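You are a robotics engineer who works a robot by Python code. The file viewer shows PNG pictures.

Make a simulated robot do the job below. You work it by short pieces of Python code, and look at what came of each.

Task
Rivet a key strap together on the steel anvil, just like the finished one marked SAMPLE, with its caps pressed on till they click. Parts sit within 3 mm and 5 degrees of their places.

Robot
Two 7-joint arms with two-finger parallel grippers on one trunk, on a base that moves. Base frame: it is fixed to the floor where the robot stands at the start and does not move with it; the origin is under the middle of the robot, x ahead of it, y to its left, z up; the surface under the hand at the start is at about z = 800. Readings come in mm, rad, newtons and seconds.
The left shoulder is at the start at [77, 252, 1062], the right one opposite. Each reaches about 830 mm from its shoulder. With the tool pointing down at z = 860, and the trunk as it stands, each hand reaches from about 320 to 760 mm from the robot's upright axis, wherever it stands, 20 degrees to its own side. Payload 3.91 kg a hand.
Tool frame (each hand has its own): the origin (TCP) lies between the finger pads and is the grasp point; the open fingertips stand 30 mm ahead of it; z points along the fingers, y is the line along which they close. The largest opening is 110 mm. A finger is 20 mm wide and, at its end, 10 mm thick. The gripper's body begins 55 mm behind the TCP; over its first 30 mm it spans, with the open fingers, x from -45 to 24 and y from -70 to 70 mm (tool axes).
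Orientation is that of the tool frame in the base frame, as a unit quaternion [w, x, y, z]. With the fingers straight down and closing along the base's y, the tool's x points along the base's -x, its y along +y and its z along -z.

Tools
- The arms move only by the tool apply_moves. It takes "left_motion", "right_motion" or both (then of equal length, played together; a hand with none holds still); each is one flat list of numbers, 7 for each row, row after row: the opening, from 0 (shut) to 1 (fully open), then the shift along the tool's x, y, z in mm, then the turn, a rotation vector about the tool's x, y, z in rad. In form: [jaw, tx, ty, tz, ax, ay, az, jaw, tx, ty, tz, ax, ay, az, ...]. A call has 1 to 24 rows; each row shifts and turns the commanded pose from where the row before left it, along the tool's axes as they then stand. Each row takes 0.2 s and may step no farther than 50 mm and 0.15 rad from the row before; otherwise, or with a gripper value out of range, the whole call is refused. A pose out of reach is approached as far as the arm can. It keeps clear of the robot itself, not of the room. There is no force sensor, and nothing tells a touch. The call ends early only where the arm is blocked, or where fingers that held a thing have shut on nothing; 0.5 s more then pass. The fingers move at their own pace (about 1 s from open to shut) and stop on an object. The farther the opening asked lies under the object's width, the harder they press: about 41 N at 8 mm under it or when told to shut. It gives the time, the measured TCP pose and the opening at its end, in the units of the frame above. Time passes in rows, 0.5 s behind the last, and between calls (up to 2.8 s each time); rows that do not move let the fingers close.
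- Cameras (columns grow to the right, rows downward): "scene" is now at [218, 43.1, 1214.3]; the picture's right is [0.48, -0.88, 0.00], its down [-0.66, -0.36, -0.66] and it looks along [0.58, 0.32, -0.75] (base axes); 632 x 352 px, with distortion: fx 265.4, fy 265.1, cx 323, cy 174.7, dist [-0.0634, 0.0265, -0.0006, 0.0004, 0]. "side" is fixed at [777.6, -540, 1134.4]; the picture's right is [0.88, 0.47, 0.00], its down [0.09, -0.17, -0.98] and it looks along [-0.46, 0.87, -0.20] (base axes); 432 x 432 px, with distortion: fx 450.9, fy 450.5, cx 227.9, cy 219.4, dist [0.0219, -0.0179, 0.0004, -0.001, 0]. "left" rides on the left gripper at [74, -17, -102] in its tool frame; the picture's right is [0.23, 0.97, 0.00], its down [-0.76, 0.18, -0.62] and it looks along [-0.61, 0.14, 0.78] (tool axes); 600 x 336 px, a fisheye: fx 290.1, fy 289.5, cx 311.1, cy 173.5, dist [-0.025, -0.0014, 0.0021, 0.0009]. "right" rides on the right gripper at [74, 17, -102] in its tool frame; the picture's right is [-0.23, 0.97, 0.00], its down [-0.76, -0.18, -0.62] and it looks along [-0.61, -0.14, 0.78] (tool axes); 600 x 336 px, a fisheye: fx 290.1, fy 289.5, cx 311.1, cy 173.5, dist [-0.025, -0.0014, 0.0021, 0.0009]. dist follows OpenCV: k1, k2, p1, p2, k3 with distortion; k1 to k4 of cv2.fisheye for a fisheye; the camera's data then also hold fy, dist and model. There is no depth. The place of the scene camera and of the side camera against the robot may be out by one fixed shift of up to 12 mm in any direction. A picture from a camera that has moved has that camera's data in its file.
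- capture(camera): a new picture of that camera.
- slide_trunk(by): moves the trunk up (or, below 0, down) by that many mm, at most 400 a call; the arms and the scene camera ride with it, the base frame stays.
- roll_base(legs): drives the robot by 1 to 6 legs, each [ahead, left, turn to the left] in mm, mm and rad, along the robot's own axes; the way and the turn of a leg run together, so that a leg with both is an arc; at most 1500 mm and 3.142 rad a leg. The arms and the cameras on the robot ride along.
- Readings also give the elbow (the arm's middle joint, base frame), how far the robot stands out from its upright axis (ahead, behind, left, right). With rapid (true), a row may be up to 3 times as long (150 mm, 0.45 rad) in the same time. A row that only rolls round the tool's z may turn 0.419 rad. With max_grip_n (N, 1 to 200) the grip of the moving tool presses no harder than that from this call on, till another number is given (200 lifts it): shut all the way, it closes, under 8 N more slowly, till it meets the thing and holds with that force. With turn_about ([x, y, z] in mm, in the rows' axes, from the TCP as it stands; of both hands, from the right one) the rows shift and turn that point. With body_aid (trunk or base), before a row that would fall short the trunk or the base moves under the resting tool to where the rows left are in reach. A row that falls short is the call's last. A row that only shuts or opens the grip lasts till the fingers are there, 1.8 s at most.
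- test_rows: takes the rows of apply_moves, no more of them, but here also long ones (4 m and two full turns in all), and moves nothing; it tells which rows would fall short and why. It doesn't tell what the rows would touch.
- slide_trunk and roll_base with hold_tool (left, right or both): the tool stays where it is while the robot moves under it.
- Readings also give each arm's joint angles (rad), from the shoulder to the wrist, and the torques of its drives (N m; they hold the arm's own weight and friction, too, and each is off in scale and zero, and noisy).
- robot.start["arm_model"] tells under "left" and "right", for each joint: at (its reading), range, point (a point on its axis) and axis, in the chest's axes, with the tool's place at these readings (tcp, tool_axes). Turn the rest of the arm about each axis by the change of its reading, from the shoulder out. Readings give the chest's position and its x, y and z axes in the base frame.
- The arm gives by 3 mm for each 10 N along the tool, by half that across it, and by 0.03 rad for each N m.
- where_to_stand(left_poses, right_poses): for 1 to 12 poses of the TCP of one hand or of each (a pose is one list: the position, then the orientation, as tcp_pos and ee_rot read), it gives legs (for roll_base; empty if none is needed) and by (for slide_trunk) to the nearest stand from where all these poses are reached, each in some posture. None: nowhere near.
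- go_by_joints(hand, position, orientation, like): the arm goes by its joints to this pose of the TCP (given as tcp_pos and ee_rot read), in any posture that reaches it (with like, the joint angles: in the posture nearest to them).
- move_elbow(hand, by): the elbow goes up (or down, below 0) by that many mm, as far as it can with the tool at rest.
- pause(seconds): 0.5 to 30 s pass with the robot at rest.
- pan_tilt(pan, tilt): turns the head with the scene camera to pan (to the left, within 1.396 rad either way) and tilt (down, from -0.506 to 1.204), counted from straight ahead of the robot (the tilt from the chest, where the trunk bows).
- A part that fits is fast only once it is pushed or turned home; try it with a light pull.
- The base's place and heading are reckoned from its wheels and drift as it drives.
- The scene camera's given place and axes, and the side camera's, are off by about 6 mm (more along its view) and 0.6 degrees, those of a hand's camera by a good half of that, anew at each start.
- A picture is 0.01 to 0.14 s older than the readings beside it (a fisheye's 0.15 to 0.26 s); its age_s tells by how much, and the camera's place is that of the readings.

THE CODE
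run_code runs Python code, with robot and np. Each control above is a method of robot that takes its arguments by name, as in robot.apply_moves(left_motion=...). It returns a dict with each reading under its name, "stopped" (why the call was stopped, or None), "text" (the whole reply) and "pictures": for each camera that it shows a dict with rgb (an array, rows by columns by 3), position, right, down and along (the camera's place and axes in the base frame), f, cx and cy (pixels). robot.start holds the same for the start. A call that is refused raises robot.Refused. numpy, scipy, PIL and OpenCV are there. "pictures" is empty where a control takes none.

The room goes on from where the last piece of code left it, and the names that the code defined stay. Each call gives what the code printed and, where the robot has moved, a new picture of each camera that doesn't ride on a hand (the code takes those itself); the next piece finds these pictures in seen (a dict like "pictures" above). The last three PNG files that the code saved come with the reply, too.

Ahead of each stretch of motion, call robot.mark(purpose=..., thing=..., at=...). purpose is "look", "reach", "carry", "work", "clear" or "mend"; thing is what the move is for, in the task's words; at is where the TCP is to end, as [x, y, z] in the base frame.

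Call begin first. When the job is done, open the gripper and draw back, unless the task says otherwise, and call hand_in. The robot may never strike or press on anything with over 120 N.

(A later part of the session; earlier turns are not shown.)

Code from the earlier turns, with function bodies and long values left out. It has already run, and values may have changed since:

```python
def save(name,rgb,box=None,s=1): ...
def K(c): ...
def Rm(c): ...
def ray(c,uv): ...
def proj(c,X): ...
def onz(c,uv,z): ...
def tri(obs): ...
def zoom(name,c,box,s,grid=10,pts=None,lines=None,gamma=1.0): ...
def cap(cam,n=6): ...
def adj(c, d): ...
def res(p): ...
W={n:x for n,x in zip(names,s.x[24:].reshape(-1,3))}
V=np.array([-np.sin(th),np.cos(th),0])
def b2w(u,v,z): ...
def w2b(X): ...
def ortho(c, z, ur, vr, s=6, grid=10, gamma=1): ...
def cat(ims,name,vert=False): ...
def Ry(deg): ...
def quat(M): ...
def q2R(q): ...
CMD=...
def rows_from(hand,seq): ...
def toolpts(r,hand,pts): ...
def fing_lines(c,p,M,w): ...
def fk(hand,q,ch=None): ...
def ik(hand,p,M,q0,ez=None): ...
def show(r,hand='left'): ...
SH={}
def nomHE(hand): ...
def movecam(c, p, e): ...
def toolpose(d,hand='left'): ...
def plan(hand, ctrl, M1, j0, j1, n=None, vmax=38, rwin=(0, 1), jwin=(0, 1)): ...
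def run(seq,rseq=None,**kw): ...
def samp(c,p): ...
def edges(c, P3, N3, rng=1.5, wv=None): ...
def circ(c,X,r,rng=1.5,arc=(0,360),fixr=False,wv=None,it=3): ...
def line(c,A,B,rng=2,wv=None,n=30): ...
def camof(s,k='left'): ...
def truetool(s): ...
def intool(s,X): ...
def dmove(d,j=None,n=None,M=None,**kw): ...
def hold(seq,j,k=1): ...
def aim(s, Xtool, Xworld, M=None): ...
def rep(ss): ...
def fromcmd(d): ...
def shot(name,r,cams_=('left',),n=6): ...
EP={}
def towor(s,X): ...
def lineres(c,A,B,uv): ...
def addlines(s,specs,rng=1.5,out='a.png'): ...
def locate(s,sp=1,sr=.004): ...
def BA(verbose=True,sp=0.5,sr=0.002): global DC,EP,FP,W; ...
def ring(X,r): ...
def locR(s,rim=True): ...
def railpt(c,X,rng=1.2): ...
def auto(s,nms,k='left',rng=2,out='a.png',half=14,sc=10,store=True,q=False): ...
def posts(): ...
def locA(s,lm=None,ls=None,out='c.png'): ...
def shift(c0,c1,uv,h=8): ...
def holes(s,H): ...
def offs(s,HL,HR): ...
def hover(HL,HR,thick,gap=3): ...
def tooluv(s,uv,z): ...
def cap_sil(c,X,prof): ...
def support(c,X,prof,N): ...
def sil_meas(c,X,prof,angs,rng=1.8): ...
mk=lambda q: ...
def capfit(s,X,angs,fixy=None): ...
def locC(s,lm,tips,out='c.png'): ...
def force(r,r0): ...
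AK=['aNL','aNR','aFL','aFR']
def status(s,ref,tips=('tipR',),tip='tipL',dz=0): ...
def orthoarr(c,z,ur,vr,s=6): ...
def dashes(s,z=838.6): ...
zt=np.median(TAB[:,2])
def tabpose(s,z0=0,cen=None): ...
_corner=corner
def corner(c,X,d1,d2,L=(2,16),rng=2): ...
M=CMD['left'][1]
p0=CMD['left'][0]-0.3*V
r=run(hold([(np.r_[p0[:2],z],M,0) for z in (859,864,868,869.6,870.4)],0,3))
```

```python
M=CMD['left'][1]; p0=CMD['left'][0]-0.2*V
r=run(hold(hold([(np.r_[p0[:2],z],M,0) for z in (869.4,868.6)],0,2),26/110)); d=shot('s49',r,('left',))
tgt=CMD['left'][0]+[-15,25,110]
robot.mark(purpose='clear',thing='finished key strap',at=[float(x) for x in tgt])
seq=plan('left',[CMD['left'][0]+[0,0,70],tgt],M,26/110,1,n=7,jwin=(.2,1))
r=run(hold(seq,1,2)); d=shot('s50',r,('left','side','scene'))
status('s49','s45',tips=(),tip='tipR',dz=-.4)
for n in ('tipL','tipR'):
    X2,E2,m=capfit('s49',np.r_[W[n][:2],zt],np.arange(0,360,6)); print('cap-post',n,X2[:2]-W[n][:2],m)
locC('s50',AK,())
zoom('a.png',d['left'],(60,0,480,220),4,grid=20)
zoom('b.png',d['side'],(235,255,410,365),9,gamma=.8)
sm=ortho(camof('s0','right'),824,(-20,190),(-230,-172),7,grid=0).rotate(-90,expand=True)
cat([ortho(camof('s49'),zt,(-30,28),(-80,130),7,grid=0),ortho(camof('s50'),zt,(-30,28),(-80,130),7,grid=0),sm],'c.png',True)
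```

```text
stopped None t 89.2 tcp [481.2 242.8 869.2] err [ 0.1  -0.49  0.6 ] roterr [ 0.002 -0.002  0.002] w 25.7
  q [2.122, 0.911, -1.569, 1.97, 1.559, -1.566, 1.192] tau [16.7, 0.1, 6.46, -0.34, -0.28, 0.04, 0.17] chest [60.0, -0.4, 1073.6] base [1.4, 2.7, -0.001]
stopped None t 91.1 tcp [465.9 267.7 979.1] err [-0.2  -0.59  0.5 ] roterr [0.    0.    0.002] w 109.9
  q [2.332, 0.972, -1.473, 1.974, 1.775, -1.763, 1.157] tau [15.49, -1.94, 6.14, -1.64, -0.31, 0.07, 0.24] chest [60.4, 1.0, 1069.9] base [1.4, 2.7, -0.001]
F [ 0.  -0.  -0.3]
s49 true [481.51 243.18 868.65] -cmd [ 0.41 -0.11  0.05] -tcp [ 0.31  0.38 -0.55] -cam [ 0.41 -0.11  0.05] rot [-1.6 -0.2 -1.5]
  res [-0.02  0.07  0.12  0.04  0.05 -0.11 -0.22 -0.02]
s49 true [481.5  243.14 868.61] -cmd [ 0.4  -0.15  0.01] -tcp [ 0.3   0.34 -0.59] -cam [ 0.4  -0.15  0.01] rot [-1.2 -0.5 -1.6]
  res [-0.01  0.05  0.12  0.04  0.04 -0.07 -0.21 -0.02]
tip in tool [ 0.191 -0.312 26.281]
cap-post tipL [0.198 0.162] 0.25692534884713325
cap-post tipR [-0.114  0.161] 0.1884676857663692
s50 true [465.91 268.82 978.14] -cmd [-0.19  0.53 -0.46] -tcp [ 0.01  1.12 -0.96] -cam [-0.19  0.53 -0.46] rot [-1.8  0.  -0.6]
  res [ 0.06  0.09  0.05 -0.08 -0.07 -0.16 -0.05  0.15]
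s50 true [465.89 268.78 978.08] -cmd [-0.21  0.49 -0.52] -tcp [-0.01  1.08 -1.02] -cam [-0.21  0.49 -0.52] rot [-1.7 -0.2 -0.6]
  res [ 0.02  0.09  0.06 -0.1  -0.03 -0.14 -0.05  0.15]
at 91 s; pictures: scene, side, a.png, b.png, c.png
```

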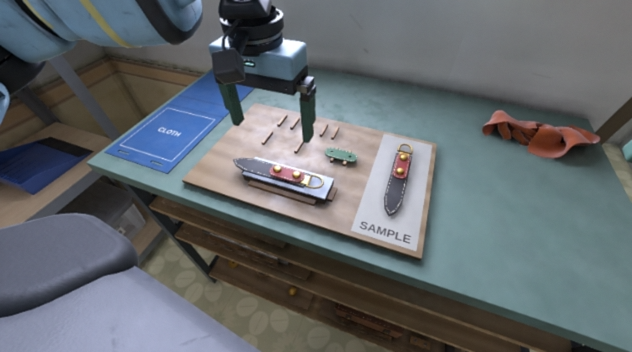

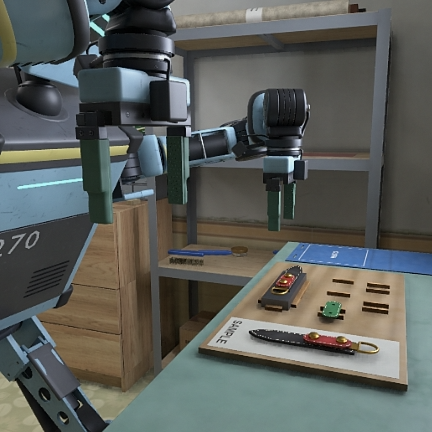

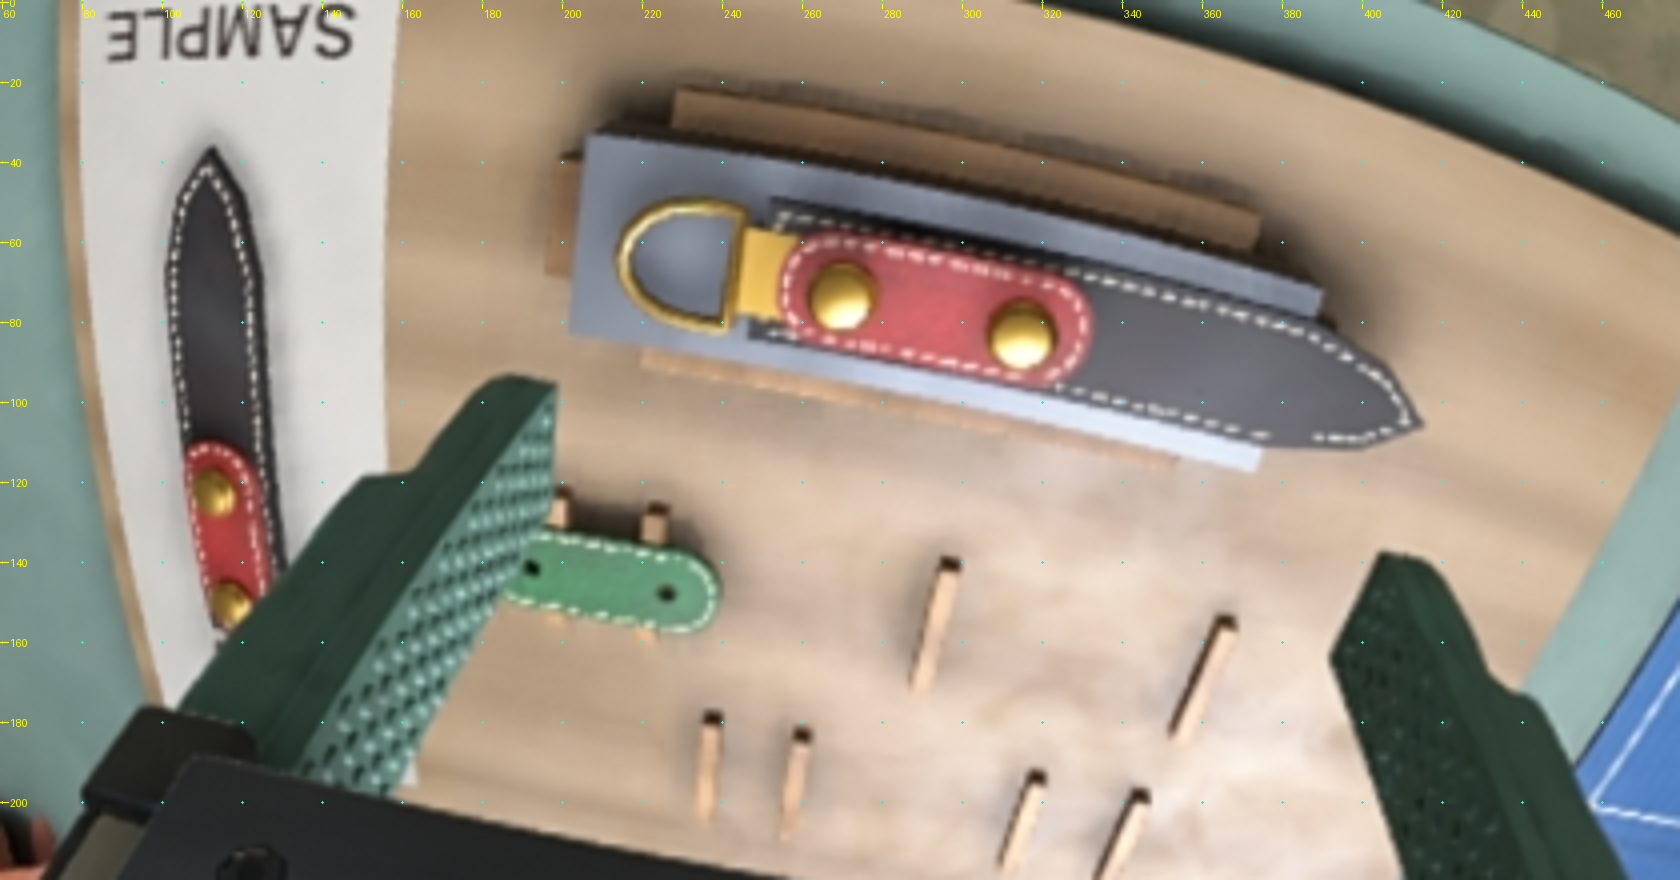

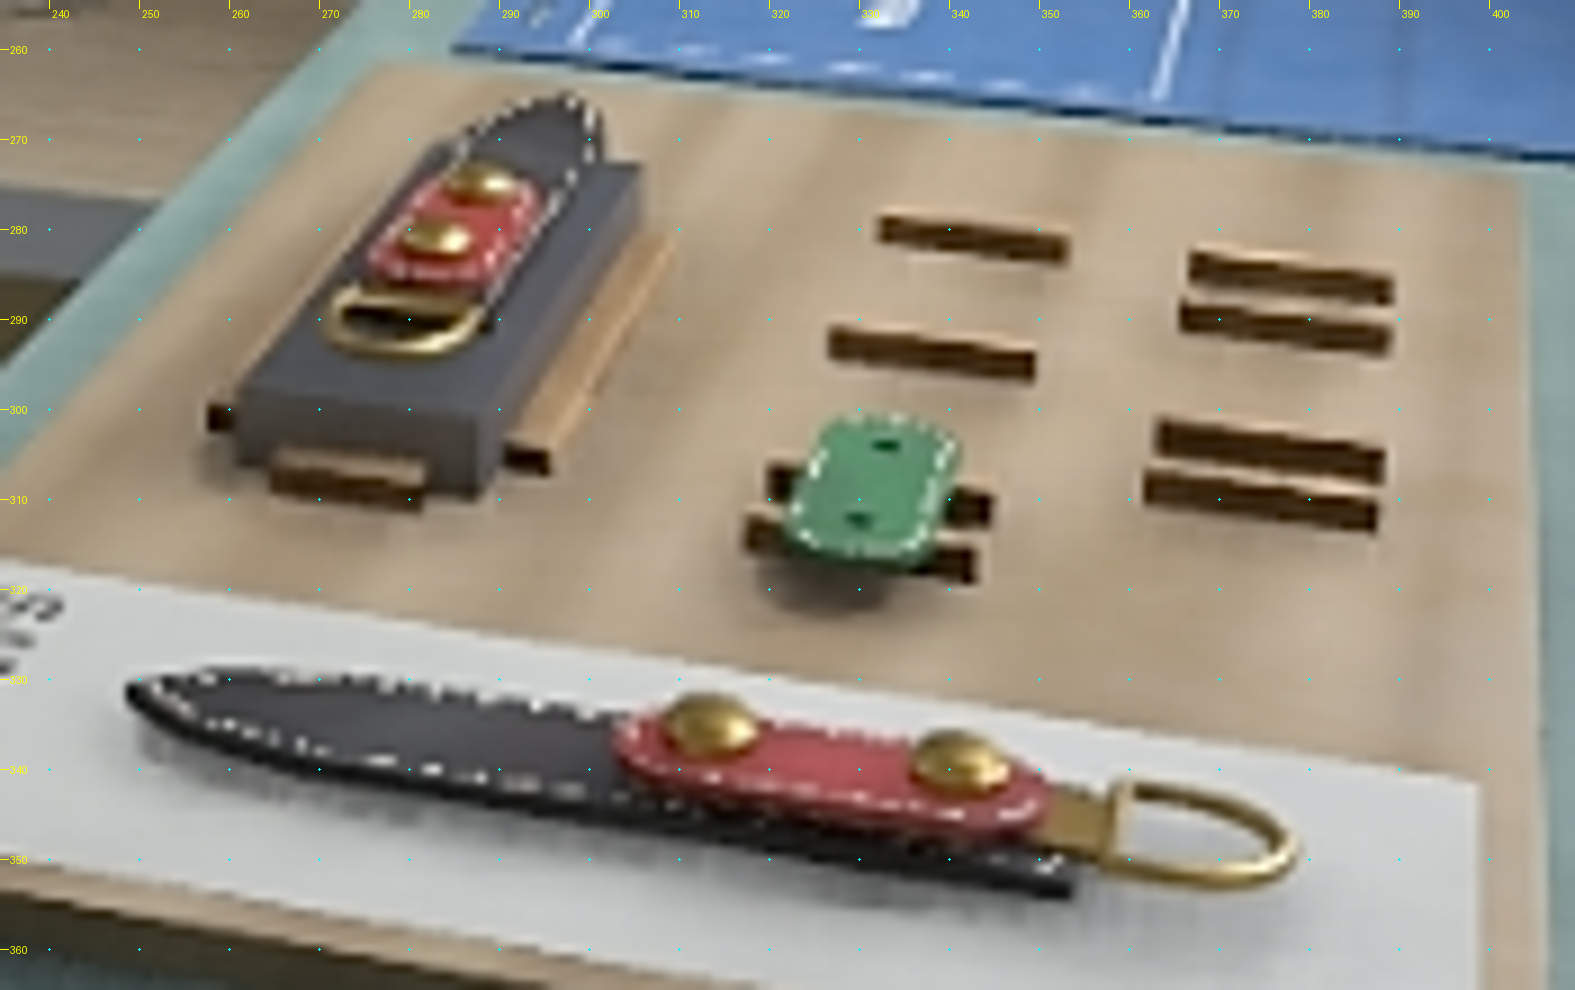

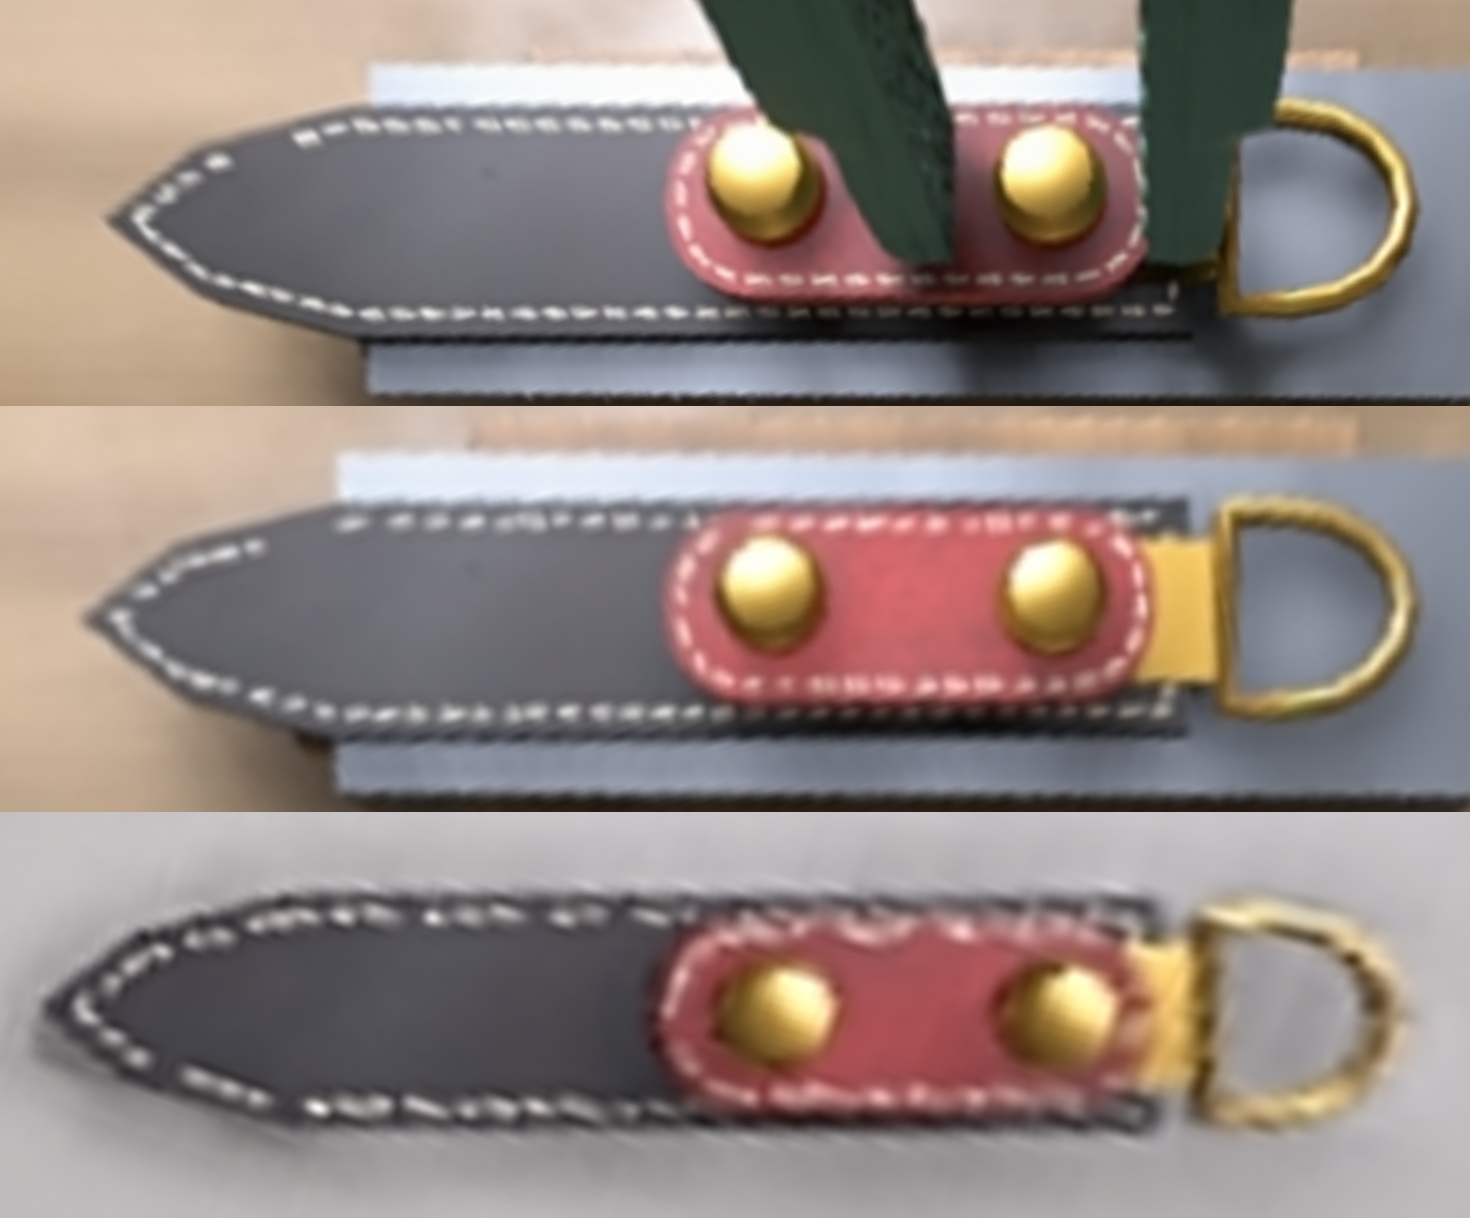

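Request:
hand_in()

```text
Handed in.
```

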